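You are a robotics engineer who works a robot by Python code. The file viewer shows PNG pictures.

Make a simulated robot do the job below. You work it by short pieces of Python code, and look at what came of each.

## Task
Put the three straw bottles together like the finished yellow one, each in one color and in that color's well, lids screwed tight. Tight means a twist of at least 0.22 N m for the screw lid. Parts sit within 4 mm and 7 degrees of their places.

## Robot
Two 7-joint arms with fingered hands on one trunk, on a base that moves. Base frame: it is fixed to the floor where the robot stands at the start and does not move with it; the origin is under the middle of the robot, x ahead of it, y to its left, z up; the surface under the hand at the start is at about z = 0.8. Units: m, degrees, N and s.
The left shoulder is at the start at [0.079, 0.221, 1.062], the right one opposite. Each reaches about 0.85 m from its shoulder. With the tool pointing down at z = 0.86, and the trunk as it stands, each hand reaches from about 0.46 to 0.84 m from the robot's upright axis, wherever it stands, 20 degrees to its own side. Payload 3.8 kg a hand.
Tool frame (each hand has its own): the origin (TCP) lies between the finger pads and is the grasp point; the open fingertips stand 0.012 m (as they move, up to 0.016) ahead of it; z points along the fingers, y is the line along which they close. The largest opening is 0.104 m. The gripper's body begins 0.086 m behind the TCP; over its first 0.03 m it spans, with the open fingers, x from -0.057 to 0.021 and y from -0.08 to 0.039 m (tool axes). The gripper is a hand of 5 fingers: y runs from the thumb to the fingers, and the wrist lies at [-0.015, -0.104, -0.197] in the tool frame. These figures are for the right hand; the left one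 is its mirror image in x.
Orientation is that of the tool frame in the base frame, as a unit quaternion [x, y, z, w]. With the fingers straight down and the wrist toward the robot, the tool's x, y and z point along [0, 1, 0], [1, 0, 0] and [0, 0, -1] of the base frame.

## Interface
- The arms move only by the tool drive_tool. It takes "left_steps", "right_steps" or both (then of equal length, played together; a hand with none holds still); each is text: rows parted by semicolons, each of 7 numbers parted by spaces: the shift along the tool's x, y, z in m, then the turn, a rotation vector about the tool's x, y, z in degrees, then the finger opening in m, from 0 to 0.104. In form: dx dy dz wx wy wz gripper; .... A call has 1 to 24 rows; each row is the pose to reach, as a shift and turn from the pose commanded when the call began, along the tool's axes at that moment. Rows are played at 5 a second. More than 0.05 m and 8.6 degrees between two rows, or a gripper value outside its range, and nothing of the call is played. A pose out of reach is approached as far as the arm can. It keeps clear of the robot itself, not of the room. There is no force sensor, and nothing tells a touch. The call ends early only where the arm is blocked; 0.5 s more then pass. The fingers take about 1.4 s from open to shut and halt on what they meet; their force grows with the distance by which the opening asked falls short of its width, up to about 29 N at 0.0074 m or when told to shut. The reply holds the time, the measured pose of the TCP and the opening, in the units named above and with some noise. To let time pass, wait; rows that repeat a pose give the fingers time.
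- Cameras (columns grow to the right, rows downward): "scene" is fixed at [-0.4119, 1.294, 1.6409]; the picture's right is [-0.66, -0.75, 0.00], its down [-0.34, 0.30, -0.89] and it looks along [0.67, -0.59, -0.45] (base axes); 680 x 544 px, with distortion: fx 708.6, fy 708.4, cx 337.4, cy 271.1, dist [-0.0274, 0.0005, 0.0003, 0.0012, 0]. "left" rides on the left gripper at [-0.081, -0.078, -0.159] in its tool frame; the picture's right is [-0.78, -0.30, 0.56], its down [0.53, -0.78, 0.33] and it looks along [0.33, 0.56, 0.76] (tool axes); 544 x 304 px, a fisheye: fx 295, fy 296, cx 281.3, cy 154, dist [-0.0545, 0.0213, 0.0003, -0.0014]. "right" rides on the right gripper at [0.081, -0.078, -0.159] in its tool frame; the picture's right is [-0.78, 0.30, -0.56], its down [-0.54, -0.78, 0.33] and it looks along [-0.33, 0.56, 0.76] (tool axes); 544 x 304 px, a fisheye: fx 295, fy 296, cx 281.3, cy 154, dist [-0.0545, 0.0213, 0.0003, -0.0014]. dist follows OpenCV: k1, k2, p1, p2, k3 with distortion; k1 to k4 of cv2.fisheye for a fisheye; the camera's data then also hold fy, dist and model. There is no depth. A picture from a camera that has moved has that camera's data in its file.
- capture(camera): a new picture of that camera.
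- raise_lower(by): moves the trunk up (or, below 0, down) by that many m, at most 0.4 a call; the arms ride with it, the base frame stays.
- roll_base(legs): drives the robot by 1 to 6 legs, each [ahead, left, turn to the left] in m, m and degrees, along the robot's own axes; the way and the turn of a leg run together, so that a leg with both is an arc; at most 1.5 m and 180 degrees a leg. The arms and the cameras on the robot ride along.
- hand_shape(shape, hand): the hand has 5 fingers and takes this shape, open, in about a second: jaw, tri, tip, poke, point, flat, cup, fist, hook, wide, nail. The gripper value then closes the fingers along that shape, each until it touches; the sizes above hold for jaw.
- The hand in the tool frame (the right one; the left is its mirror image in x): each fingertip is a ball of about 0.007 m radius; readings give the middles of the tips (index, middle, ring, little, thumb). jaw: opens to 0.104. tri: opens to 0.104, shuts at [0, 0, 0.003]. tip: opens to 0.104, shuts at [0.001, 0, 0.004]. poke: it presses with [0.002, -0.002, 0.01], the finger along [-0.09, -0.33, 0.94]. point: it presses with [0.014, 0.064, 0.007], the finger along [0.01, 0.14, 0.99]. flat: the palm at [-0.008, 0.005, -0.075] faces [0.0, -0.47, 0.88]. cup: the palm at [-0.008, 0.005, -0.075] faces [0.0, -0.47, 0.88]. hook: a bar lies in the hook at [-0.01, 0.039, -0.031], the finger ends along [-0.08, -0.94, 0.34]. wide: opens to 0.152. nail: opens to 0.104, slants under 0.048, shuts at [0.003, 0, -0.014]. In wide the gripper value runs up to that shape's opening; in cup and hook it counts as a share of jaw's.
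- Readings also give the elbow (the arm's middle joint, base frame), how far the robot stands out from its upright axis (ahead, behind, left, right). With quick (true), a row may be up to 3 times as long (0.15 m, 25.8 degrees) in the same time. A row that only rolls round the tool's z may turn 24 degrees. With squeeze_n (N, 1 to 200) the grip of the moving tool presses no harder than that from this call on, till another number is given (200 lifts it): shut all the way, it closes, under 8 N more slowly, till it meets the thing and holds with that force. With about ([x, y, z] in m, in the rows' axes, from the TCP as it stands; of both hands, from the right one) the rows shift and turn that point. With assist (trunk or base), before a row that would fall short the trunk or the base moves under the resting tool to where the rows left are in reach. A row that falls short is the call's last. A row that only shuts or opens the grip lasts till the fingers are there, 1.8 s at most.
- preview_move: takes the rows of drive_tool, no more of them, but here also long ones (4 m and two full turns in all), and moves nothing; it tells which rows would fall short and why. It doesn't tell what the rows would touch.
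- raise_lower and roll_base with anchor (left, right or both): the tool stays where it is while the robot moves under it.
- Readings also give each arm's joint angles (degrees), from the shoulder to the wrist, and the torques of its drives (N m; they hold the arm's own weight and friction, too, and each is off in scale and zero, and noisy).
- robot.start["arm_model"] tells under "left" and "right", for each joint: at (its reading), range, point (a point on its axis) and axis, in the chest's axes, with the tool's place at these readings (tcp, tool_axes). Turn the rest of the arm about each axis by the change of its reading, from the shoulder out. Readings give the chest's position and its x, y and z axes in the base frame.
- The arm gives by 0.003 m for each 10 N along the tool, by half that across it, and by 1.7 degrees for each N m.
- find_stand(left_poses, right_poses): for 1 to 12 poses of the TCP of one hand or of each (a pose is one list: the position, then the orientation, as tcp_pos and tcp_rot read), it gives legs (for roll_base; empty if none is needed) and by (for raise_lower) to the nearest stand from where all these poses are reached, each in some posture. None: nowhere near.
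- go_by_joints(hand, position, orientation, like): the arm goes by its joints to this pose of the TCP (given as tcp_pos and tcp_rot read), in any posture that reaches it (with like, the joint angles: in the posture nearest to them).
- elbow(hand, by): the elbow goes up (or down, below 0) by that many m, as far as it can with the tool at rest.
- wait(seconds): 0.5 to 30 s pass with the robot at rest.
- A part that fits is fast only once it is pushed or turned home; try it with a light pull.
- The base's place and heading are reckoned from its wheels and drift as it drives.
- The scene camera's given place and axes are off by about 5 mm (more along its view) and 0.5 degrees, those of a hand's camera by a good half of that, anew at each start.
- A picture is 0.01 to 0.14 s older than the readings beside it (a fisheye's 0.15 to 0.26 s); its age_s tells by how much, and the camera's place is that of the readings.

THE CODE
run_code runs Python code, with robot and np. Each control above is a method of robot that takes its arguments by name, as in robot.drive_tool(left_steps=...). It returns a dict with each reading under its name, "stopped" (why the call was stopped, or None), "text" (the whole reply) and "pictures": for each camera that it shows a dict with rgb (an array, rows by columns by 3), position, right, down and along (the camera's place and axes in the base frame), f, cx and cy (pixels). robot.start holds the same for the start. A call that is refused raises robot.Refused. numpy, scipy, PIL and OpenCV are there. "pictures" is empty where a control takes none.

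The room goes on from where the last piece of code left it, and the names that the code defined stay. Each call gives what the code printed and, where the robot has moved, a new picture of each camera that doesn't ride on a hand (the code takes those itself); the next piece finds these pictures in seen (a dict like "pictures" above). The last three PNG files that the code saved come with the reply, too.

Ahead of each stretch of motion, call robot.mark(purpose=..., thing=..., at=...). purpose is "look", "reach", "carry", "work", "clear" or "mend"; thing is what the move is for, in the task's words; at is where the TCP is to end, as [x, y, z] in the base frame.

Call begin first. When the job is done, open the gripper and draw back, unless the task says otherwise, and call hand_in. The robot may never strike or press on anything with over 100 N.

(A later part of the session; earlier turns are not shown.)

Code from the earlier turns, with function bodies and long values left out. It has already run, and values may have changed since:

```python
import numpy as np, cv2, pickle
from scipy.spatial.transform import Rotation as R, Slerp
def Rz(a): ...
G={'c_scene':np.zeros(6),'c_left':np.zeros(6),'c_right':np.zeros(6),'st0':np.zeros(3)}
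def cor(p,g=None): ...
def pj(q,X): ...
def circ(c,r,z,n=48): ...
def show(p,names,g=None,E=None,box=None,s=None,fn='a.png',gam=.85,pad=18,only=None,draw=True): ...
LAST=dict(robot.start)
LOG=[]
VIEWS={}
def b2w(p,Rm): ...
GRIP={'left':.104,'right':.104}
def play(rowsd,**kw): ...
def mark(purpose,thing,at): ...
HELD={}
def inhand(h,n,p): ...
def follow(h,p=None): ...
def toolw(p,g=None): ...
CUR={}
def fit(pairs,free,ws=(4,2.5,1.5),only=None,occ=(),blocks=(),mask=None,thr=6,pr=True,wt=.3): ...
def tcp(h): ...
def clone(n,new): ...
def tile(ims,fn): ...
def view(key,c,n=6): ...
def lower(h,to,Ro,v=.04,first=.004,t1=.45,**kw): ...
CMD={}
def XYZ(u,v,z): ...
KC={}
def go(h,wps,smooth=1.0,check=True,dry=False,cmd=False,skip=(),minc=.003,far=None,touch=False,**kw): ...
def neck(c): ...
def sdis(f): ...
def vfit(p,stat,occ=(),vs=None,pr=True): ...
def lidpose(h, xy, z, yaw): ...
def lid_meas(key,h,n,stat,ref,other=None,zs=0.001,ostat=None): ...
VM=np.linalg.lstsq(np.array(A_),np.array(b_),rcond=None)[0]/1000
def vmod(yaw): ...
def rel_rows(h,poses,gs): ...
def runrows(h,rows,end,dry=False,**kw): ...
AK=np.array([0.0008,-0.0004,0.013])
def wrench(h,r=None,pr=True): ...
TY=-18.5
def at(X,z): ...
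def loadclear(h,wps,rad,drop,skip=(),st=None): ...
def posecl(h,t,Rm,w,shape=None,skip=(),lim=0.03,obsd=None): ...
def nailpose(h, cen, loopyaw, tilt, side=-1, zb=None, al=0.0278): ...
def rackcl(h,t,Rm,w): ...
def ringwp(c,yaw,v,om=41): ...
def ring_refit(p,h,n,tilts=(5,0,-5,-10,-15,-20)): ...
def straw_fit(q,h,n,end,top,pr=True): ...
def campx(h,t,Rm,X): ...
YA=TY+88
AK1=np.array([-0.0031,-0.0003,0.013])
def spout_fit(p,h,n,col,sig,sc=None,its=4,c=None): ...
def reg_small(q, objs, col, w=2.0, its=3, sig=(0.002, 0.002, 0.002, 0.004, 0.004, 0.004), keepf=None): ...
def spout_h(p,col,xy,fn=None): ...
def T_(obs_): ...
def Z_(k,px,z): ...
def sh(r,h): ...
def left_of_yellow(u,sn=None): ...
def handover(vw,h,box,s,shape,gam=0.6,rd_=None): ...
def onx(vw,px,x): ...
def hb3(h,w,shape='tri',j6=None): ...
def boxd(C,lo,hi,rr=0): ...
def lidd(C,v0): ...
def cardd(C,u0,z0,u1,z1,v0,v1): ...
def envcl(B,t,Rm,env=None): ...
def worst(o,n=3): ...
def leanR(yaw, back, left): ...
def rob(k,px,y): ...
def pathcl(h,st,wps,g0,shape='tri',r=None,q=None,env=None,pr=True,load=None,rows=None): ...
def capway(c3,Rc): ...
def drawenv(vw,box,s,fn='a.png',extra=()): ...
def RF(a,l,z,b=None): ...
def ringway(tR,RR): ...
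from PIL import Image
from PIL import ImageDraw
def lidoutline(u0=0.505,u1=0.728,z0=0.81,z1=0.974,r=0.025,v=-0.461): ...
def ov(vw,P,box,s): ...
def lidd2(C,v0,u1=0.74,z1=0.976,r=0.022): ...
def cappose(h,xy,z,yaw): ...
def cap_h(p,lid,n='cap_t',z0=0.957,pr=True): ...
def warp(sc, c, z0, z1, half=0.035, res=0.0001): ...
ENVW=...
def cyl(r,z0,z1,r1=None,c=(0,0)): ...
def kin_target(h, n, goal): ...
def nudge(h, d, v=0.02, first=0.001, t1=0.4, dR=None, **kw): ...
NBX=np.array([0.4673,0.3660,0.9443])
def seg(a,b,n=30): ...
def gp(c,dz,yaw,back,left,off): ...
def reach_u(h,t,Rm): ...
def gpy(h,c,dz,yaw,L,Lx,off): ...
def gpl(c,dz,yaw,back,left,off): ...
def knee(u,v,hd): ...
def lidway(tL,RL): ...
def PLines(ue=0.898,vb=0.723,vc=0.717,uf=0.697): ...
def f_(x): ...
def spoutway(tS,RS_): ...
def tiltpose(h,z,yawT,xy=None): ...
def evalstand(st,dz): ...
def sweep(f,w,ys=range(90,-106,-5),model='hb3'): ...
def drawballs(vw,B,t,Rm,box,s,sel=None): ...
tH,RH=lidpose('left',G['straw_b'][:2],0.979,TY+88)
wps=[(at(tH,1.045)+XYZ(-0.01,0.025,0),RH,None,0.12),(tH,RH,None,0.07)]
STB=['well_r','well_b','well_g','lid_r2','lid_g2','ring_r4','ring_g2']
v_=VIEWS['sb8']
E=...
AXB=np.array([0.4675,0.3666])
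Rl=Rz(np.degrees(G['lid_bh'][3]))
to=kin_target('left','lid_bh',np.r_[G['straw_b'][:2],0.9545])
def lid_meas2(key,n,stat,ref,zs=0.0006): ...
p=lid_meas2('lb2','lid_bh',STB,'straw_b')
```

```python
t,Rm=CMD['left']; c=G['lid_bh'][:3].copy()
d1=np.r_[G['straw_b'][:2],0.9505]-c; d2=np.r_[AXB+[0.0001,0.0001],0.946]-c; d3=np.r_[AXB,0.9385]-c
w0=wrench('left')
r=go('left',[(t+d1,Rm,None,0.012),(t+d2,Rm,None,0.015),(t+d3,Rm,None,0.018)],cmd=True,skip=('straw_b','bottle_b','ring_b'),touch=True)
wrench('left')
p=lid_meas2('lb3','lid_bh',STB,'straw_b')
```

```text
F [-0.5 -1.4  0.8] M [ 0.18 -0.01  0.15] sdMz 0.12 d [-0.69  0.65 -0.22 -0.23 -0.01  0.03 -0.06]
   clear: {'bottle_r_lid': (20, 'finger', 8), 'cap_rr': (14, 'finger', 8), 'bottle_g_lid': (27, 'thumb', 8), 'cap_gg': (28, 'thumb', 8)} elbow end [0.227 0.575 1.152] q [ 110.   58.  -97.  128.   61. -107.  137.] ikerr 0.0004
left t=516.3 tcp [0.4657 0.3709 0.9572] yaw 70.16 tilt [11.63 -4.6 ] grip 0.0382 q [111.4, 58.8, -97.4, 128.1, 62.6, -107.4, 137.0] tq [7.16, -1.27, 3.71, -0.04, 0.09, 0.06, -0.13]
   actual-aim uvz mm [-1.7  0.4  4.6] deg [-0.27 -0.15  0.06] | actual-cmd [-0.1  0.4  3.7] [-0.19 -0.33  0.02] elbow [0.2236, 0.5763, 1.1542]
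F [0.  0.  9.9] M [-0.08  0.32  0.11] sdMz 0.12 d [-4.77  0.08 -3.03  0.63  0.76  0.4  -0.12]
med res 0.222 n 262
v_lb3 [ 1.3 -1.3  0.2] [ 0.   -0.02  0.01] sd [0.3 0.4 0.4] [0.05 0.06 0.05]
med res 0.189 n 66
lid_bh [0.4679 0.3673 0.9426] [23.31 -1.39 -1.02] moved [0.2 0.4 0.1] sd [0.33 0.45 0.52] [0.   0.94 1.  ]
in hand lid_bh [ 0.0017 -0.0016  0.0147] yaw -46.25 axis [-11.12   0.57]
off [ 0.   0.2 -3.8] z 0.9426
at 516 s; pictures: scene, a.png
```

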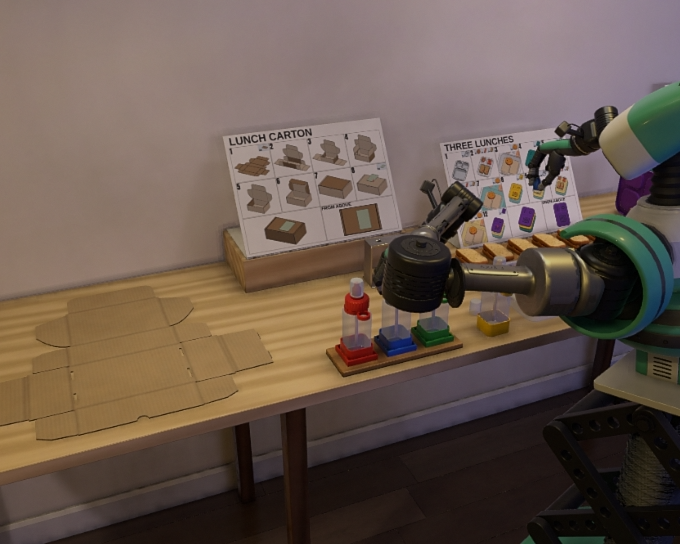

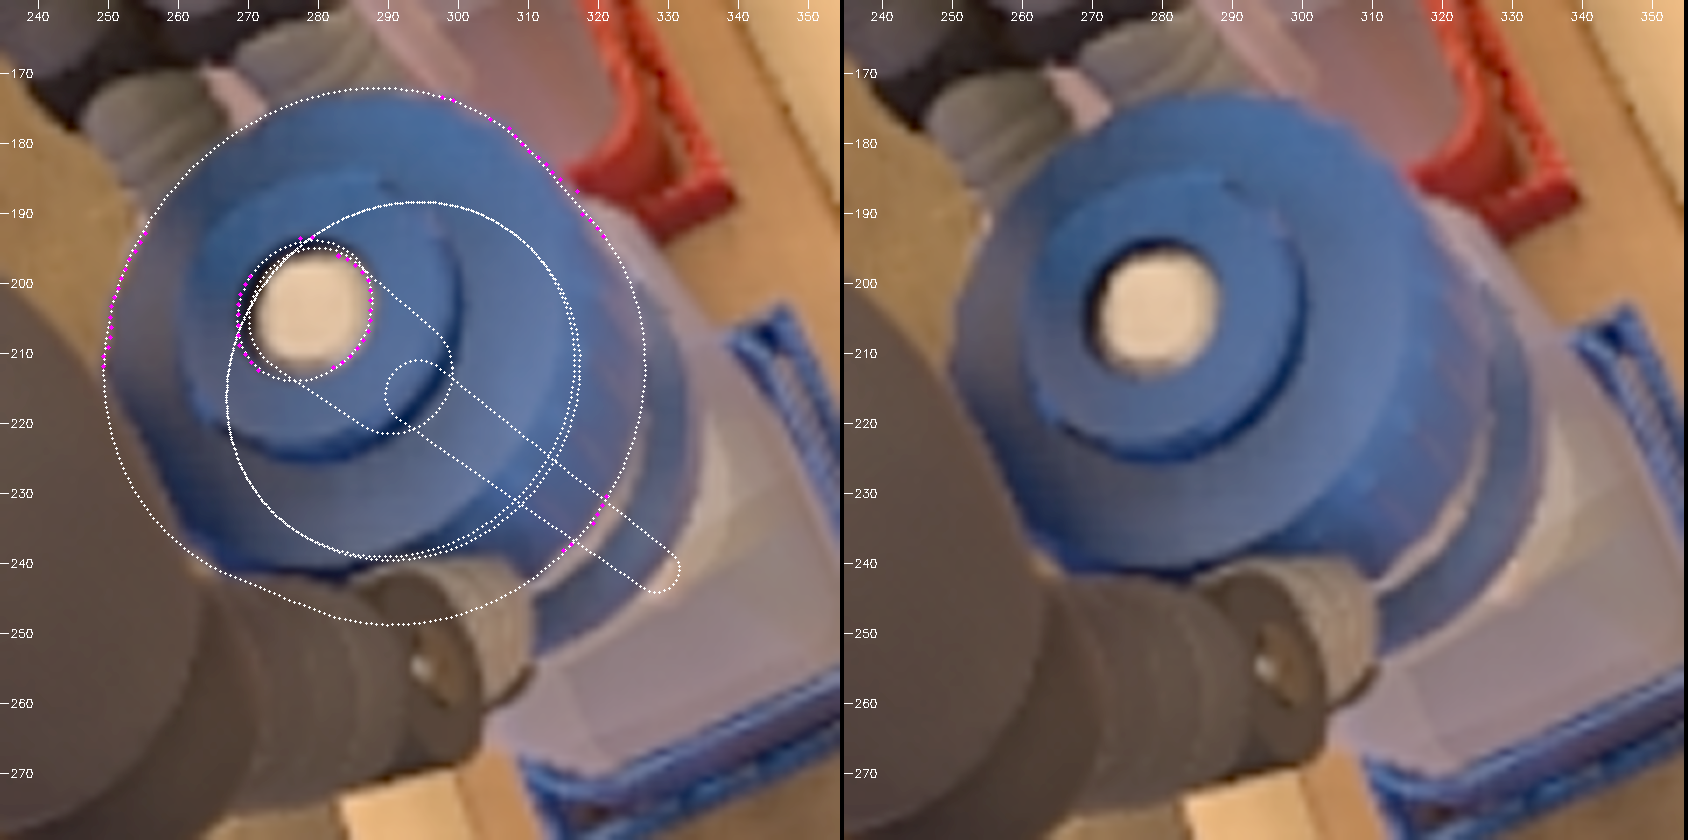

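```python
for x in LOG:
    z=x['left_tcp_pos'][2]
    if 0.92<z<0.985 and 0.033<x['left_grip_width']<0.045 and x['left_shape']=='tri' and x['clock']<400:
        Rm=R.from_quat(x['left_tcp_rot']).as_matrix()
        print(x['clock'],x['left_tcp_pos'],round(np.degrees(np.arctan2(Rm[1,1],Rm[0,1]))-TY),x['left_grip_width'],x['left_joint torques'])
for k in ('lg5','lg6','lg7','lg8','lg9','lg10','lg11','lg12','h3','h4','h5','h6','h7','h8'):
    v_=VIEWS[k]; t_,R_=toolw(v_)
    c='g' if k.startswith('lg') else 'r'
    n='lid_%st'%c
    G[n]=np.r_[t_+R_@[0.0004,-0.002,0.0145],0,0,0]
    try:
        fit([(v_,[n])],{n:(None,[0.003,0.003,0.002,0,0.04,0.04])},ws=(4,3,2,1.2),wt=0.1,pr=False)
        print(k,t_.round(4),G[n][:3].round(4),np.degrees(G[n][4:]).round(1))
    except Exception as ex: print(k,ex)
```

```text
48.1 [0.4994, 0.4496, 0.9434] 1 0.0378 [6.6, 8.25, 7.91, -1.04, 0.18, 0.81, 0.01]
123.3 [0.717, 0.1733, 0.9711] 3 0.0348 [19.1, 0.04, 5.42, 2.93, -0.2, 0.87, 0.03]
137.0 [0.4945, 0.4507, 0.9561] 34 0.0389 [7.9, 7.51, 7.77, 0.16, -0.52, 0.68, 0.05]
146.3 [0.4972, 0.4525, 0.9721] 106 0.0389 [12.55, 4.23, 6.89, 1.56, -0.65, -0.16, -0.06]
148.5 [0.4946, 0.4493, 0.9503] 106 0.0391 [11.56, 5.31, 7.07, 1.93, -0.56, -0.12, 0.01]
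149.9 [0.4952, 0.4508, 0.9487] 107 0.0397 [9.36, 3.74, 4.83, 1.05, 0.03, -0.14, -0.13]
154.9 [0.4954, 0.4489, 0.9465] -71 0.0391 [11.14, 4.19, 4.82, 2.15, 0.44, 0.23, -0.12]
160.2 [0.4961, 0.451, 0.946] 114 0.0407 [12.4, 4.21, 6.74, 1.64, -0.64, -0.21, 0.02]
164.5 [0.4967, 0.4486, 0.9436] -92 0.038 [15.11, 2.47, 4.76, 2.03, 0.57, -0.26, -0.08]
170.2 [0.4955, 0.4498, 0.945] 114 0.0403 [12.6, 4.33, 6.87, 1.68, -0.67, -0.25, 0.01]
174.5 [0.4953, 0.4508, 0.9429] -92 0.0396 [14.69, 3.29, 4.2, 1.95, 0.35, -0.56, 0.01]
180.2 [0.4965, 0.4496, 0.944] 109 0.04 [12.36, 4.42, 7.06, 1.48, -0.69, -0.24, 0.01]
182.0 [0.4966, 0.4495, 0.9439] 48 0.0395 [8.96, 7.0, 8.13, 0.65, -0.55, 0.55, -0.03]
184.0 [0.4967, 0.4495, 0.9429] 9 0.0392 [9.09, 7.63, 8.56, 0.15, 0.05, 0.93, 0.02]
185.4 [0.4954, 0.448, 0.9423] -32 0.0392 [10.7, 6.21, 7.93, 1.4, 0.86, 0.25, -0.05]
186.8 [0.4953, 0.4485, 0.9423] -71 0.0385 [13.7, 3.99, 5.73, 2.12, 0.48, -0.09, -0.52]
207.8 [0.4941, 0.4504, 0.968] 48 0.0404 [8.81, 6.28, 7.85, 0.23, -0.61, 0.39, 0.01]
263.6 [0.4753, 0.3551, 0.946] -1 0.0381 [5.69, 6.83, 7.32, -0.74, -0.17, 0.71, 0.03]
330.3 [0.4418, 0.2733, 0.9728] 88 0.0375 [10.54, -2.34, 5.87, -0.81, -0.49, -0.54, -0.03]
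332.9 [0.4394, 0.2732, 0.9503] 87 0.0375 [11.1, -1.46, 6.07, -0.06, -0.34, -0.72, -0.01]
334.2 [0.4396, 0.2738, 0.9476] 88 0.0375 [8.41, -1.95, 4.58, -0.44, 0.07, -0.43, -0.07]
338.0 [0.4446, 0.271, 0.9466] -104 0.0369 [9.09, -1.39, 5.4, -0.73, -0.1, -0.11, -0.08]
343.7 [0.4458, 0.2729, 0.9459] 88 0.0405 [11.15, -0.44, 6.05, -0.11, -0.44, -0.73, -0.02]
347.6 [0.4417, 0.2739, 0.9446] -102 0.0392 [11.45, -1.94, 6.91, -0.22, 0.26, 0.06, -0.01]
352.9 [0.4438, 0.2746, 0.9454] 88 0.0408 [10.72, -0.78, 6.09, 0.3, -0.48, -0.63, 0.02]
356.7 [0.4415, 0.2724, 0.9446] -102 0.0378 [9.74, -1.21, 6.06, -0.58, 0.21, -0.27, -0.06]
362.4 [0.4435, 0.272, 0.9439] 88 0.0391 [11.06, -1.13, 6.29, 0.18, -0.45, -0.68, -0.02]
366.8 [0.4417, 0.2725, 0.9425] -98 0.0359 [9.77, -2.22, 6.62, -0.57, -0.04, 0.0, -0.46]
lg5 [0.544  0.6002 0.8132] [0.5437 0.5993 0.8008] [ 0.7 -0.1]
lg6 [0.4368 0.2813 0.9728] [0.438  0.2805 0.9597] [0.4 1.5]
lg7 [0.4381 0.2816 0.9729] [0.4393 0.2809 0.9598] [0.4 1.4]
lg8 [0.4371 0.2832 0.9497] [0.4382 0.2841 0.9353] [-3.5 -1.9]
lg9 [0.4398 0.2795 0.9452] [0.4382 0.2801 0.9321] [-1.1  0.9]
lg10 [0.4369 0.2807 0.9447] [0.4385 0.2842 0.9296] [-0.5  0. ]
lg11 [0.4369 0.2813 0.942 ] [0.44   0.2841 0.9265] [-1.9 -0.2]
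lg12 [0.4373 0.2835 0.94  ] [0.4384 0.2826 0.9243] [-1.2 -1.9]
h3 [0.4983 0.4531 0.972 ] [0.4979 0.4522 0.959 ] [-0.5  1.3]
h4 [0.4969 0.4502 0.9512] [0.4968 0.4498 0.9377] [ 0.3 -0.6]
h5 [0.4965 0.4507 0.949 ] [0.4961 0.4504 0.9353] [ 0.3 -1.2]
h6 [0.4959 0.4502 0.9467] [0.4974 0.4506 0.9339] [-0.8  0.2]
h7 [0.4973 0.4517 0.9466] [0.4961 0.4508 0.9326] [ 0.7 -2.2]
h8 [0.496  0.4502 0.9448] [0.4982 0.4541 0.929 ] [-1.2 -0.8]
at 516 s; pictures: none, as the robot has not moved
```

```python
def circles(vw,c,specs,box,s,gam=0.7):
    im=Image.fromarray((255*(vw['rgb']/255.)**gam).astype('uint8')).crop(box).resize(((box[2]-box[0])*s,(box[3]-box[1])*s),Image.BICUBIC); dr=ImageDraw.Draw(im)
    for r_,z,col in specs:
        for x,y in pj(cor(vw),circ(c,r_,z,40)):
            X=(x+.5-box[0])*s;Y=(y+.5-box[1])*s; dr.ellipse([X-1,Y-1,X+1,Y+1],fill=col)
    return im
v_=VIEWS['sb7']
a=circles(v_,[0.4682,0.3673],[(0.0062,0.9465,'red'),(0.0062,0.9555,'cyan'),(0.0055,0.959,'yellow'),(0.0055,0.969,'red')],(255,178,305,218),18,1.3)
b=circles(v_,[0.4682,0.3673],[],(255,178,305,218),18,1.6)
big=Image.new('RGB',(1800,720)); big.paste(a,(0,0)); big.paste(b,(900,0)); big.save('a.png')
p=view('lb3b','left',16); G[p['vk']]=G['v_lb3'].copy()
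Image.fromarray((255*(p['rgb']/255.)**0.7).astype('uint8')).crop((240,160,380,290)).resize((1260,1170),Image.BICUBIC).save('b.png')
sc=view('slb3','scene',12)
Image.fromarray((255*(sc['rgb']/255.)**0.7).astype('uint8')).crop((335,240,455,370)).resize((960,1040),Image.BICUBIC).save('c.png')
print(G['d_bottle'])
```

```text
[0.025  0.0084 0.0996 0.0189 0.1285 0.0165 0.0237 0.0111 0.1047 0.0022]
at 516 s; pictures: a.png, b.png, c.png
```

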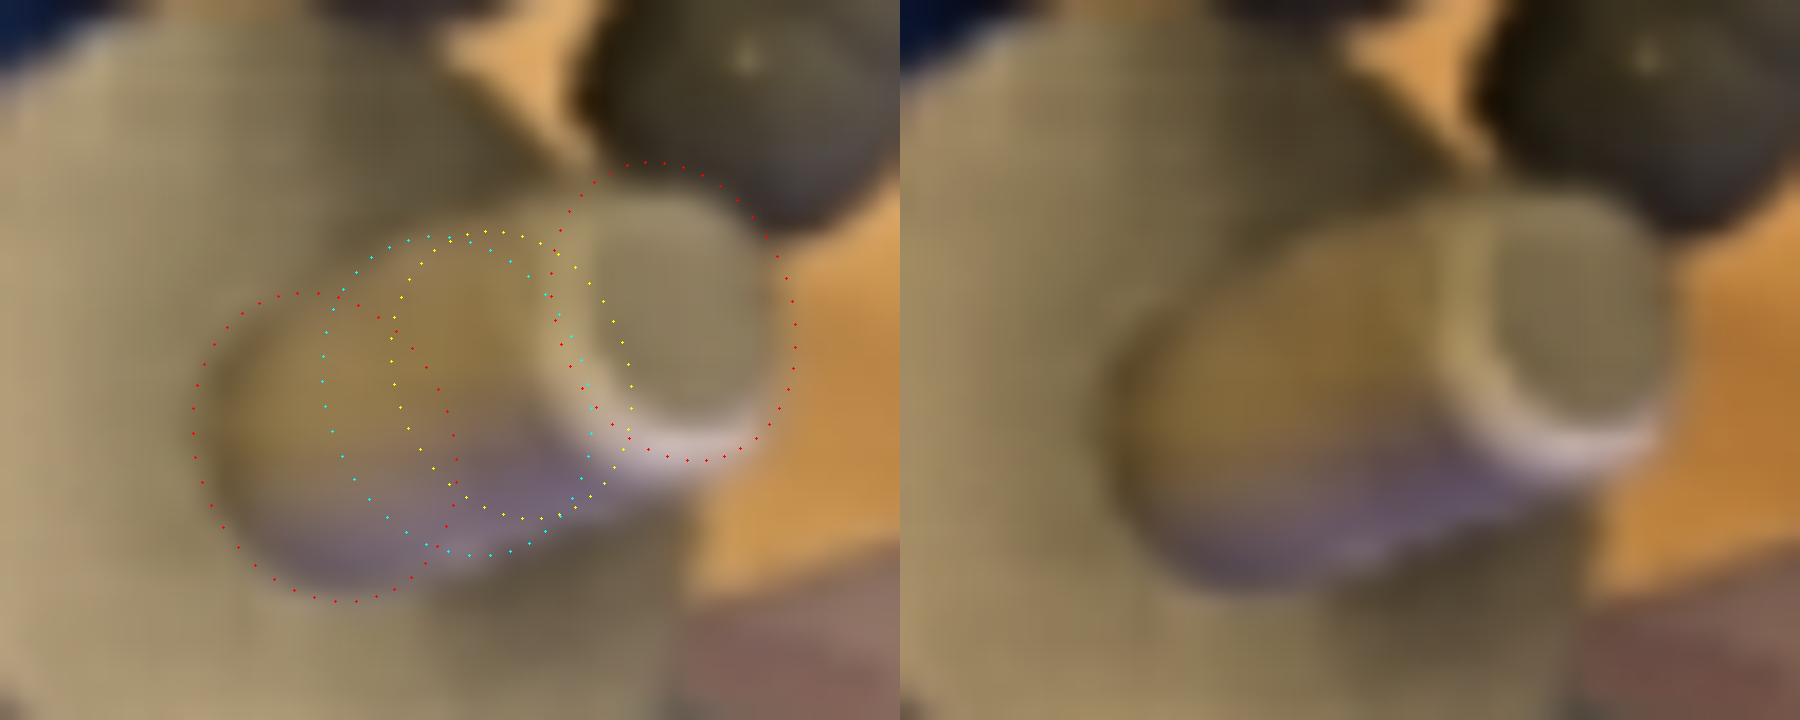

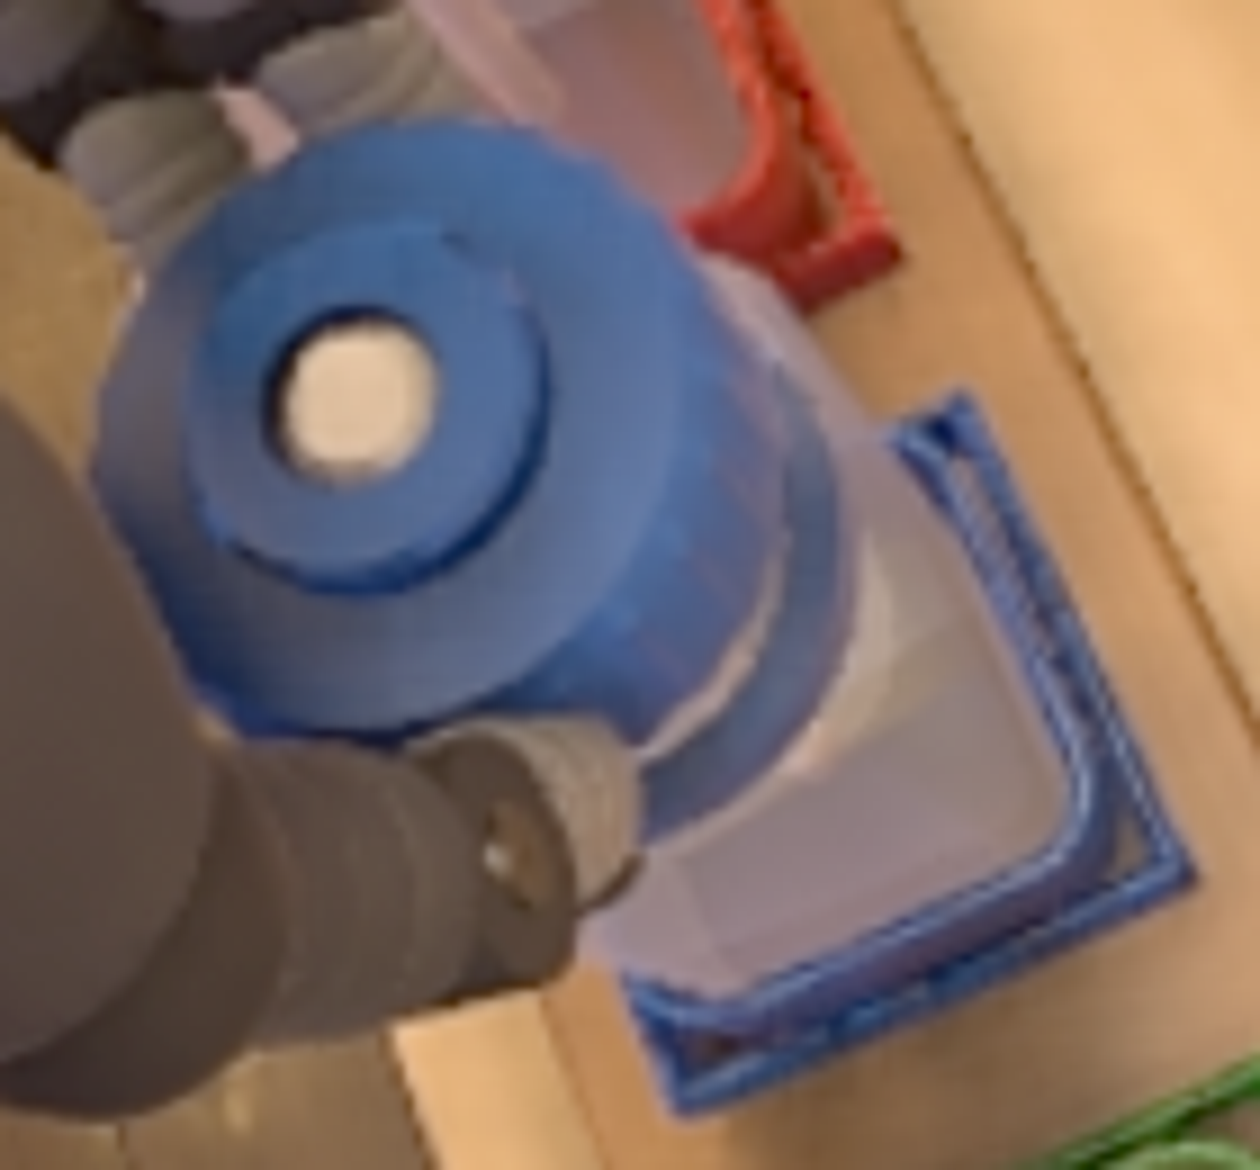

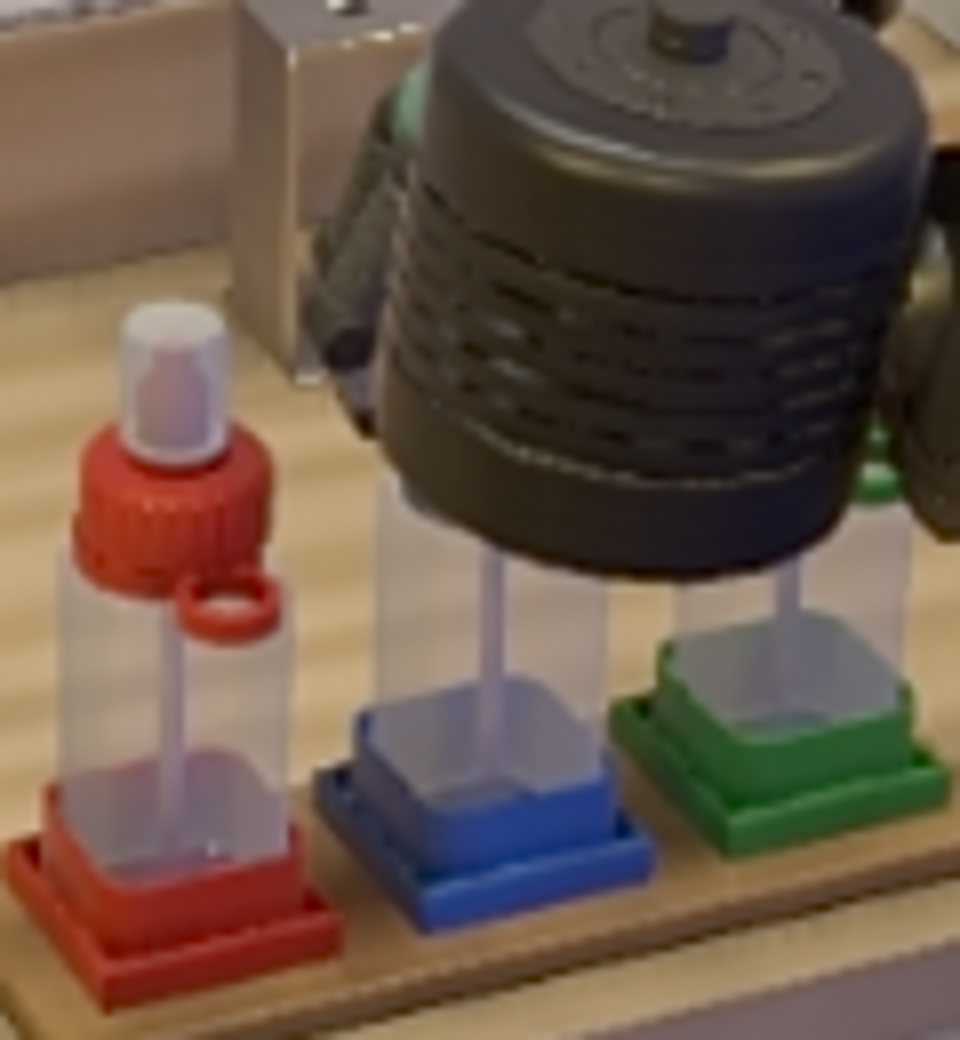

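```python
t,Rm=CMD['left']; sft=np.array([-0.0007,-0.0008,0])
mark('mend','blue lid',t+sft)
r=go('left',[(t+[0,0,0.0055]+0.3*sft,Rm,None,0.014),(t+[0,0,0.0055]+sft,Rm,None,0.004),(t+sft+[0,0,-0.0003],Rm,None,0.012)],cmd=True,skip=('straw_b','bottle_b','ring_b'),touch=True,smooth=0.5)
wrench('left')
p=lid_meas2('lb4','lid_bh',STB,'straw_b',zs=0.001)
```

```text
clear: {'bottle_r_lid': (19, 'finger', 0), 'cap_rr': (14, 'finger', 0), 'bottle_g_lid': (26, 'thumb', 7), 'cap_gg': (27, 'thumb', 7)} elbow end [0.228 0.575 1.151] q [ 111.   58.  -98.  128.   62. -107.  138.] ikerr 0.0000
left t=517.9 tcp [0.4644 0.3702 0.9522] yaw 70.08 tilt [11.33 -4.41] grip 0.0381 q [110.8, 58.5, -97.6, 128.3, 62.2, -107.6, 137.4] tq [11.24, -1.41, 6.43, -0.84, -0.72, -0.31, 0.03]
   actual-aim uvz mm [-2.4  0.3 -0.1] deg [-0.17  0.2  -0.02] | actual-cmd [-0.8  0.3 -1. ] [-0.09  0.02 -0.07] elbow [0.2243, 0.5739, 1.1536]
F [-1.   0.2  1.3] M [-0.09 -0.   -0.08] sdMz 0.12 d [-0.71 -0.11 -0.29 -0.24 -0.06  0.04  0.04]
med res 0.221 n 260
v_lb4 [ 1.9 -1.4  0.2] [-0.01 -0.02  0.01] sd [0.3 0.4 0.5] [0.05 0.06 0.05]
med res 0.227 n 71
lid_bh [0.4676 0.3663 0.9373] [23.23 -3.73 -2.76] moved [ 0.5 -0.3 -0.3] sd [0.26 0.71 0.87] [0.   0.96 0.86]
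in hand lid_bh [ 0.0012 -0.0018  0.0151] yaw -46.34 axis [-8.36  2.27]
off [-0.3 -0.8 -9.2] z 0.9373
at 518 s; pictures: scene, a.png
```

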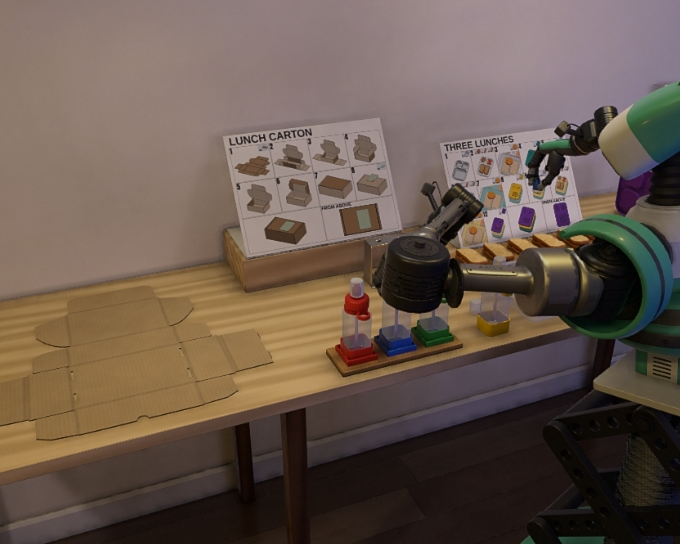

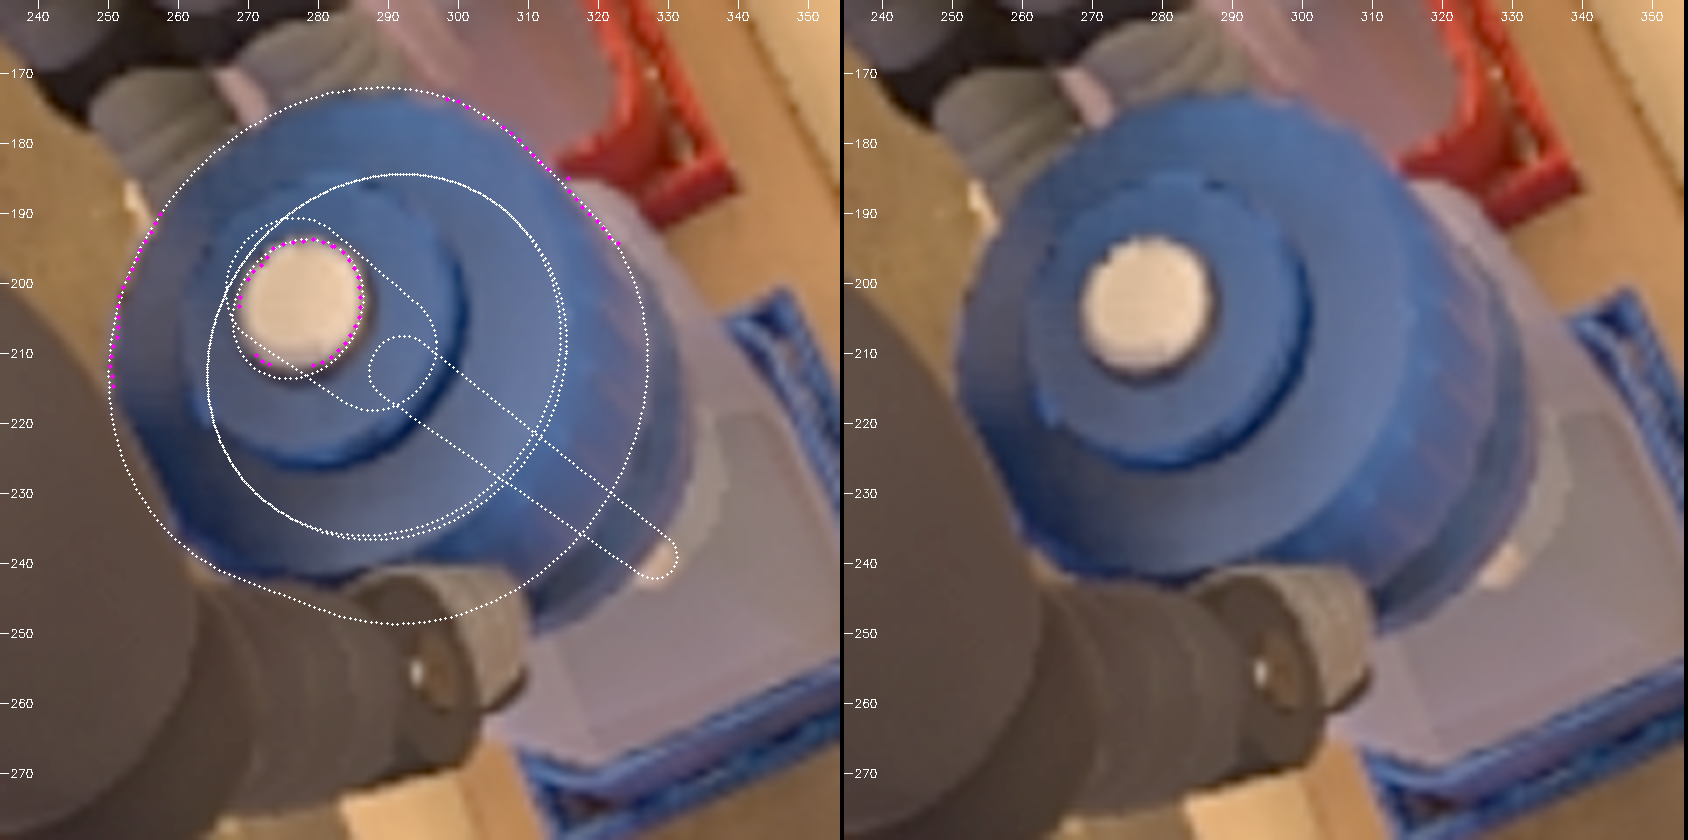

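```python
print(sdis(rel_rows)); print(sdis(runrows)); print(sdis(play)[:1500]); print(AK,AK1,YA,VM)
n_,a_,B_=HELD['left']
G['lid_bh'][3:]=[G['lid_bh'][3],0,0]
gv=G[p['vk']].copy(); G[p['vk']]=np.zeros(6); tk,Rk=toolw(p); G[p['vk']]=gv
print('avg measured',tk,tcp('left')[0],'KC',KC['left'][0],np.degrees(R.from_matrix(Rk@KC['left'][1].T).as_rotvec()))
AH=np.array([0.0022,-0.0022,0.0148]); print('axis',tk+Rk@AH,'lid axis tilt',np.degrees((Rk@np.array([-np.sin(np.radians(12.3)),0.002,-np.cos(np.radians(12.3))]))[:2]))
```

```text
KC h [] UNPACK_SEQUENCE:2 STORE_FAST_STORE_FAST:p0, R0 BUILD_LIST:0 ->rows zip LOAD_FAST_LOAD_FAST:poses, gs call2 GET_ITER: EXTENDED_ARG:1 FOR_ITER:to L3 UNPACK_SEQUENCE:2 UNPACK_SEQUENCE:2 STORE_FAST_STORE_FAST:t, Rm ->g R .from_matrix|self R0 .T Rm op@ call1 .as_rotvec|self call0 ->v np .linalg .norm|self v call1 ->a rows TO_BOOL: POP_JUMP_IF_FALSE:to L2 a #1e-06 COMPARE_OP:bool(>) POP_JUMP_IF_FALSE:to L2 LOAD_FAST_LOAD_FAST:v, a #2 np .pi op* op- op* a op/ ->v2 np .linalg .norm|self np .degrees|self v2 call1 rows #-1 [] #3 #6 BINARY_SLICE: op- call1 np .linalg .norm|self np .degrees|self v call1 rows #-1 [] #3 #6 BINARY_SLICE: op- call1 COMPARE_OP:bool(<) POP_JUMP_IF_FALSE:to L2 v2 ->v rows .append|self np .r_ R0 .T LOAD_FAST_LOAD_FAST:t, p0 op- op@ np .degrees|self v call1 g BUILD_TUPLE:3 [] call1 POP_TOP: EXTENDED_ARG:1 JUMP_BACKWARD:to L1 END_FOR: POP_TOP: np .array|self rows call1 RETURN_VALUE:
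prev LOAD_FAST_LOAD_FAST:h, rows call2 UNPACK_SEQUENCE:2 STORE_FAST_STORE_FAST:ok, t dry TO_BOOL: POP_JUMP_IF_TRUE:to L1 ok TO_BOOL: POP_JUMP_IF_TRUE:to L2 print len rows call1 t call2 POP_TOP: RETURN_CONST:None play LOAD_FAST_LOAD_FAST:h, rows BUILD_MAP:1 BUILD_TUPLE:1 BUILD_MAP:0 kw DICT_MERGE:1 CALL_FUNCTION_EX:1 ->r end KC h STORE_SUBSCR: end #0 [] vmod yawof end #1 [] call1 call1 op+ end #1 [] BUILD_TUPLE:2 CMD h STORE_SUBSCR: rep h call1 POP_TOP: tcp h call1 UNPACK_SEQUENCE:2 STORE_FAST_STORE_FAST:p, Rm np .degrees|self R .from_matrix|self LOAD_FAST_LOAD_FAST:Rm, end #1 [] .T op@ call1 .as_rotvec|self call0 call1 ->dr print #'   actual-cmd mm' LOAD_FAST_LOAD_FAST:p, end #0 [] op- #1000 op* .round|self #1 call1 #'deg' dr .round|self #2 call1 #'stopped' r .get|self #'stopped' call1 #'tips' LAST h #'_fingertips' op+ [] call8 POP_TOP: r RETURN_VALUE:
max #<code object <genexpr> at 0x7f5a71f8a530, file "<string>", line 40> MAKE_FUNCTION: rowsd .values|self call0 GET_ITER: call0 call1 ->n rowsd .items|self call0 GET_ITER: LOAD_FAST_AND_CLEAR:h LOAD_FAST_AND_CLEAR:v SWAP:3 BUILD_MAP:0 SWAP:2 GET_ITER: FOR_ITER:to L3 UNPACK_SEQUENCE:2 STORE_FAST_STORE_FAST:h, v h np .vstack|self v BUILD_LIST:1 v #-1 #None BINARY_SLICE: BUILD_LIST:1 n len v call1 op- op* op+ call1 MAP_ADD:2 JUMP_BACKWARD:to L2 END_FOR: POP_TOP: ->rowsd ->h ->v min #24 len next iter rowsd .values|self call0 call1 call1 call1 call2 ->m keep robot .drive_tool #() BUILD_MAP:0 rowsd .items|self call0 GET_ITER: LOAD_FAST_AND_CLEAR:h LOAD_FAST_AND_CLEAR:v SWAP:3 BUILD_MAP:0 SWAP:2 GET_ITER: FOR_ITER:to L8 UNPACK_SEQUENCE:2 STORE_FAST_STORE_FAST:h, v h #'_steps' op+ txt v #None m BINARY_SLICE: call1 MAP_ADD:2 JUMP_BACKWARD:to L7 END_FOR: POP_TOP: SWAP:3 ->v ->h DICT_MERGE:1 kw DICT_MERGE:1 CALL_FUNCTION_EX:1 call1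 ->r rowsd .items|self call0 GET_ITER: L10::to L11 UNPACK_SEQUENCE:2 STORE_FAST_STORE_FAST:h, v float LOAD_FAST_LOAD_FAST:v, m #1 op- #6 BUILD_TUPLE:2 [] call1 GRIP h STORE_SUBSCR: JUMP_BACKWARD:to L10 L11::END_FOR POP_TOP: r .get|self #'stopped' call1 TO_BOOL: POP_JUMP_IF_TRUE:to L12 len next iter rowsd .values|self call0 call1 call1 call1 m COMPARE_OP:bool(==) POP_JUMP_IF_FALSE:to L13 L12::r RETURN_VALUE: L13::rowsd .items|self call0 GET_ITER: LOAD_FAST_AND_CLEAR:h LOAD_FAST_AND_CLEAR:v SWAP:3 L14::0 SWAP:2 GET_ITER: L15::to L16 UNPACK_SEQUENCE:2 STORE_FAST
[ 0.0008 -0.0004  0.013 ] [-0.0031 -0.0003  0.013 ] 69.5 [ 0.0005  0.0009 -0.0002 -0.001 ]
avg measured [0.4644 0.3702 0.9522] [0.4663 0.3687 0.9523] KC [0.465  0.3697 0.9531] [-0.0749  0.0478 -0.0657]
axis [0.4645 0.3677 0.9372] lid axis tilt [0.1876 0.3708]
at 518 s; pictures: none, as the robot has not moved
```

```python
KC['left']=(np.array([0.4647,0.36995,0.9527]),Rk)
AXK=np.array([0.4648,0.3675])
mark('work','blue lid',KC['left'][0])
def poses_go(h,poses,gs=None,dry=False,**kw):
    gs=gs or [GRIP[h]]*len(poses)
    return runrows(h,rel_rows(h,poses,gs),poses[-1],dry,**kw)
t,Rm=KC['left']
poses_go('left',[(t-[0,0,0.0022],Rm),(t-[0,0,0.0046],Rm)])
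wrench('left')
def spin(h,axis,dyaw,dz,n,first=4.0):
    t,Rm=KC[h]; c=np.r_[axis,0]; s=np.sign(dyaw)
    ys=np.r_[s*first,s*first+(dyaw-s*first)*np.arange(1,n)/(n-1)]
    return [(c+Rz(y)@(t-c)+[0,0,dz*y/dyaw],Rz(y)@Rm) for y in ys]
ps=spin('left',AXK,-178,-0.0014,23)
poses_go('left',ps,dry=True)
print(min(worst(envcl(hb3('left',0.04,'tri'),t_+[0.0019,-0.0014,0.002],R_,ENVW),1) for t_,R_ in ps))
```

```text
left t=518.7 tcp [0.467  0.369  0.9509] yaw 70.06 tilt [11.59 -4.33] grip 0.0381 q [110.4, 58.6, -97.8, 128.4, 61.5, -107.3, 137.6] tq [9.28, -1.35, 5.2, 0.02, 0.04, -0.4, -0.03]
   actual-cmd mm [ 2.3 -1.   2.8] deg [ 0.09 -0.27 -0.02] stopped None tips [[-0.0103, 0.0235, 0.0042], [0.0073, 0.0242, 0.0029], [0.0256, -0.0046, -0.065], [0.0377, -0.0046, -0.0692], [0.0004, -0.0317, 0.0025]]
F [1.8 0.6 4.2] M [-0.1   0.09 -0.14] sdMz 0.12 d [-2.66 -0.08 -1.53  0.58  0.71 -0.05 -0.02]
23 every row is in reach
[(6, 'cap_rr', 'curl')]
at 519 s; pictures: scene
```

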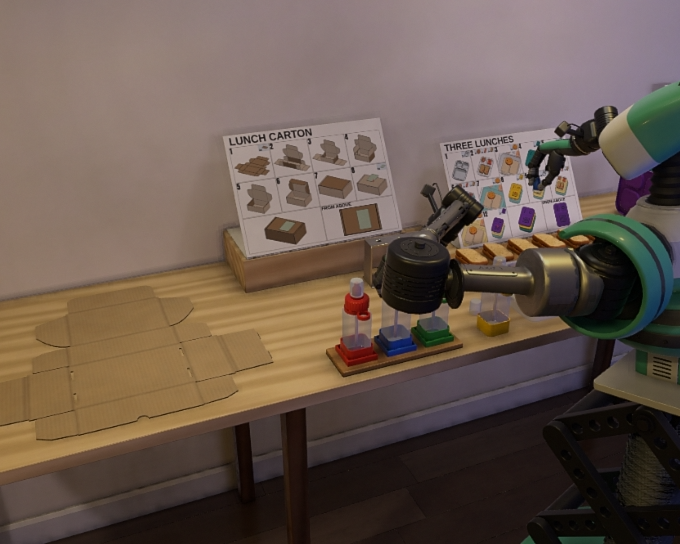

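```python
print(sdis(tcp)); print(sdis(vmod)); print(sdis(toolw))
raw=b2w(np.array(LAST['left_tcp_pos']),np.eye(3))[0]; print('raw->world',raw,'KC',KC['left'][0],G[p['vk']])
print({h:(v['vk'] if isinstance(v,dict) else type(v)) for h,v in CUR.items()})
```

```text
robot .capture|self h #('camera',) CALL_KW:1 #'pictures' [] h [] STORE_FAST_LOAD_FAST:p, h p #'cam' STORE_SUBSCR: ST p #'st' STORE_SUBSCR: dict LAST call1 p #'rd' STORE_SUBSCR: fuse p call1 POP_TOP: CUR .get|self h call1 ->c c POP_JUMP_IF_NONE:to L1 c #'st' [] ST COMPARE_OP:bool(==) POP_JUMP_IF_FALSE:to L1 np .linalg .norm|self c #'position' [] p #'position' [] op- call1 #0.002 COMPARE_OP:bool(<) POP_JUMP_IF_FALSE:to L1 #'vk' c CONTAINS_OP:0 POP_JUMP_IF_FALSE:to L1 c #'vk' [] p #'vk' STORE_SUBSCR: toolw p call1 RETURN_VALUE:
np .r_ VM #None #2 BINARY_SLICE: Rz yaw call1 #None #2 BUILD_SLICE:2 #None #2 BUILD_SLICE:2 BUILD_TUPLE:2 [] VM #2 #None BINARY_SLICE: op@ op+ #0 BUILD_TUPLE:2 [] RETURN_VALUE:
g COPY:1 TO_BOOL: POP_JUMP_IF_TRUE:to L1 POP_TOP: G ->g cor LOAD_FAST_LOAD_FAST:p, g call2 ->q camtool p #'cam' [] g call2 UNPACK_SEQUENCE:2 STORE_FAST_STORE_FAST:A, a q #'Rt' [] .T A op@ STORE_FAST_LOAD_FAST:Rm, q #'position' [] LOAD_FAST_LOAD_FAST:Rm, a op@ op- Rm BUILD_TUPLE:2 RETURN_VALUE:
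raw->world [0.4647 0.3706 0.9512] KC [0.4647 0.37   0.9481] [ 0.0019 -0.0014  0.0002 -0.0001 -0.0003  0.0002]
{'left': 'v_lb4', 'right': 'v_w3r'}
at 519 s; pictures: none, as the robot has not moved
```

```python
mark('work','blue lid',ps[-1][0])
r=poses_go('left',ps); TOTB=178
wrench('left')
def lidcheck(key):
    p=view(key,'left',6); sc=view('s'+key,'scene',8)
    vfit(p,STB,occ=['lid_bh'],vs=(0,[0.0015,0.0015,0.0005,0.001,0.001,0.001]),pr=False)
    G['lid_bt']=np.r_[AXB,0.934,0,0,0]
    a=show(p,['lid_bt','ring_b2'],box=(215,140,375,290),s=5,fn='a.png',gam=0.7)
    b=show(sc,['lid_bt','ring_b2'],box=(340,255,455,370),s=6.5,fn='a.png',draw=False)
    tile([a,b],'a.png'); print(G[p['vk']][:3])
    return p,sc
p,sc=lidcheck('lb5')
```

```text
left t=523.7 tcp [0.4652 0.3649 0.9487] yaw -107.71 tilt [-11.41   3.61] grip 0.0384 q [107.1, 54.7, -95.8, 83.7, 132.5, -93.8, -74.9] tq [12.18, -0.82, 5.6, -0.36, 0.23, -0.21, -0.1]
   actual-cmd mm [ 0.3 -0.1  2. ] deg [-0.37 -0.09  0.2 ] stopped None tips [[-0.0076, 0.0242, 0.0042], [0.0093, 0.0244, 0.0037], [0.0256, -0.0046, -0.065], [0.0377, -0.0046, -0.0692], [0.0004, -0.0317, 0.0025]]
F [ 0.7 -0.9  3.9] M [ 0.08 -0.08  0.08] sdMz 0.11 d [-2.39  0.26 -1.35  0.07 -0.41 -0.2  -0.09]
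[-0.0004 -0.0007  0.    ]
at 524 s; pictures: scene, a.png
```

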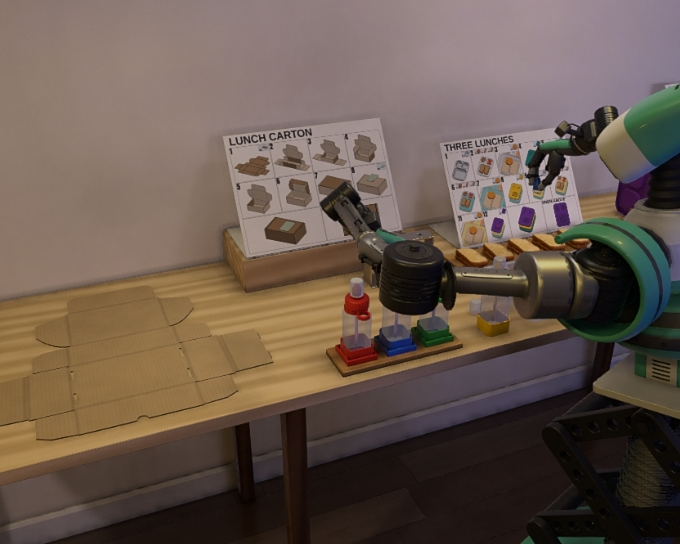

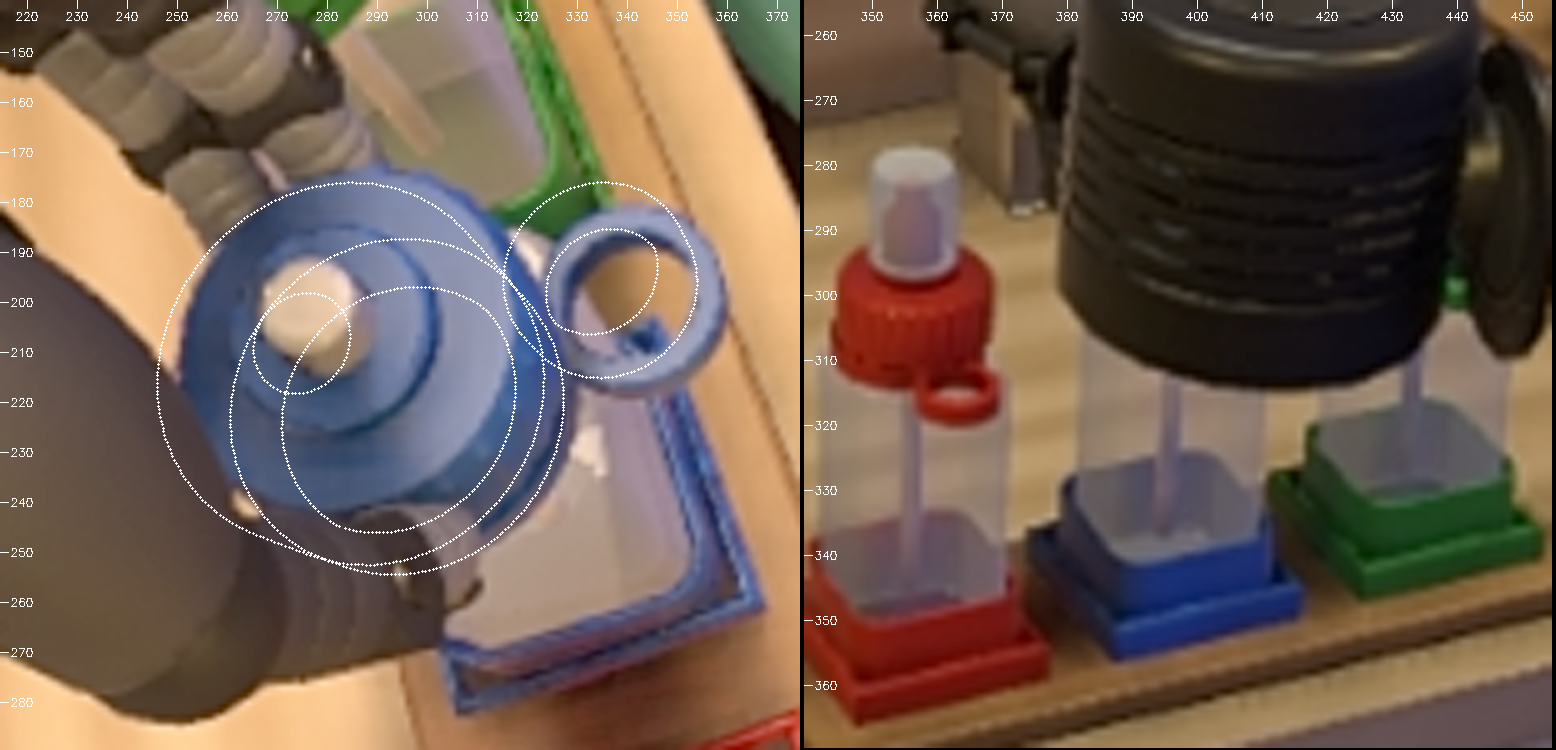

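```python
p=VIEWS['lb5']
for k in range(2): vfit(p,['well_r','well_b','well_g','lid_g2','ring_g2','lid_r2','ring_r4'],occ=['lid_bh'],vs=(0,[0.003,0.003,0.0005,0.001,0.001,0.001]))
t_,R_=toolw(p); a_cam=np.array([0.0018,-0.0021,0.0148])
print('lid visual now',t_+R_@a_cam)
G['lid_bt']=np.r_[t_+R_@a_cam,0,0,0]
show(p,['well_r','well_b','well_g','lid_g2','ring_g2','lid_r2','ring_r4','lid_bt'],box=(200,40,420,304),s=4.5,fn='a.png',gam=0.7)
t4,R4=toolw(VIEWS['lb4']); print('lid visual at start',t4+R4@a_cam)
# at-rest place of the bottle top in the start views
for k in ('lb1','lb2'):
    v_=VIEWS[k]; q=dict(v_); q.pop('hm',None); follow('left',q); clone('bottle_b','bottle_u'); clone('ring_b2','ring_u')
    E=fit([(q,['ring_u'])],{'ring_u':(None,[0.002,0.002,0.0002,0.002,0.002,0.002])},ws=(2.5,2,1.5),wt=0.1,thr=3,only={'ring':['out','in']},occ=['lid_bh'],mask=lambda u,*a:(u[:,0]>313))
```

```text
med res 0.578 n 104
v_lb5 [-0.6 -1.3  0. ] [-0.  0.  0.] sd [0.5 0.5 0.5] [0.06 0.06 0.06]
med res 0.629 n 102
v_lb5 [-0.8 -1.6  0. ] [-0.  0.  0.] sd [0.5 0.5 0.4] [0.06 0.06 0.06]
lid visual now [0.4638 0.3658 0.9339]
lid visual at start [0.4669 0.3662 0.9375]
med res 0.150 n 83
ring_u [0.4675 0.3661 0.9215] [168.17  -0.24   0.2 ] moved [-0.   0.1 -0. ] sd [0.22 0.17 0.2 ] [0.11 0.11 0.11]
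med res 0.166 n 74
ring_u [0.4679 0.3658 0.9215] [168.17  -0.24   0.2 ] moved [ 0.4 -0.3 -0. ] sd [0.23 0.17 0.2 ] [0.11 0.11 0.11]
at 524 s; pictures: a.png
```

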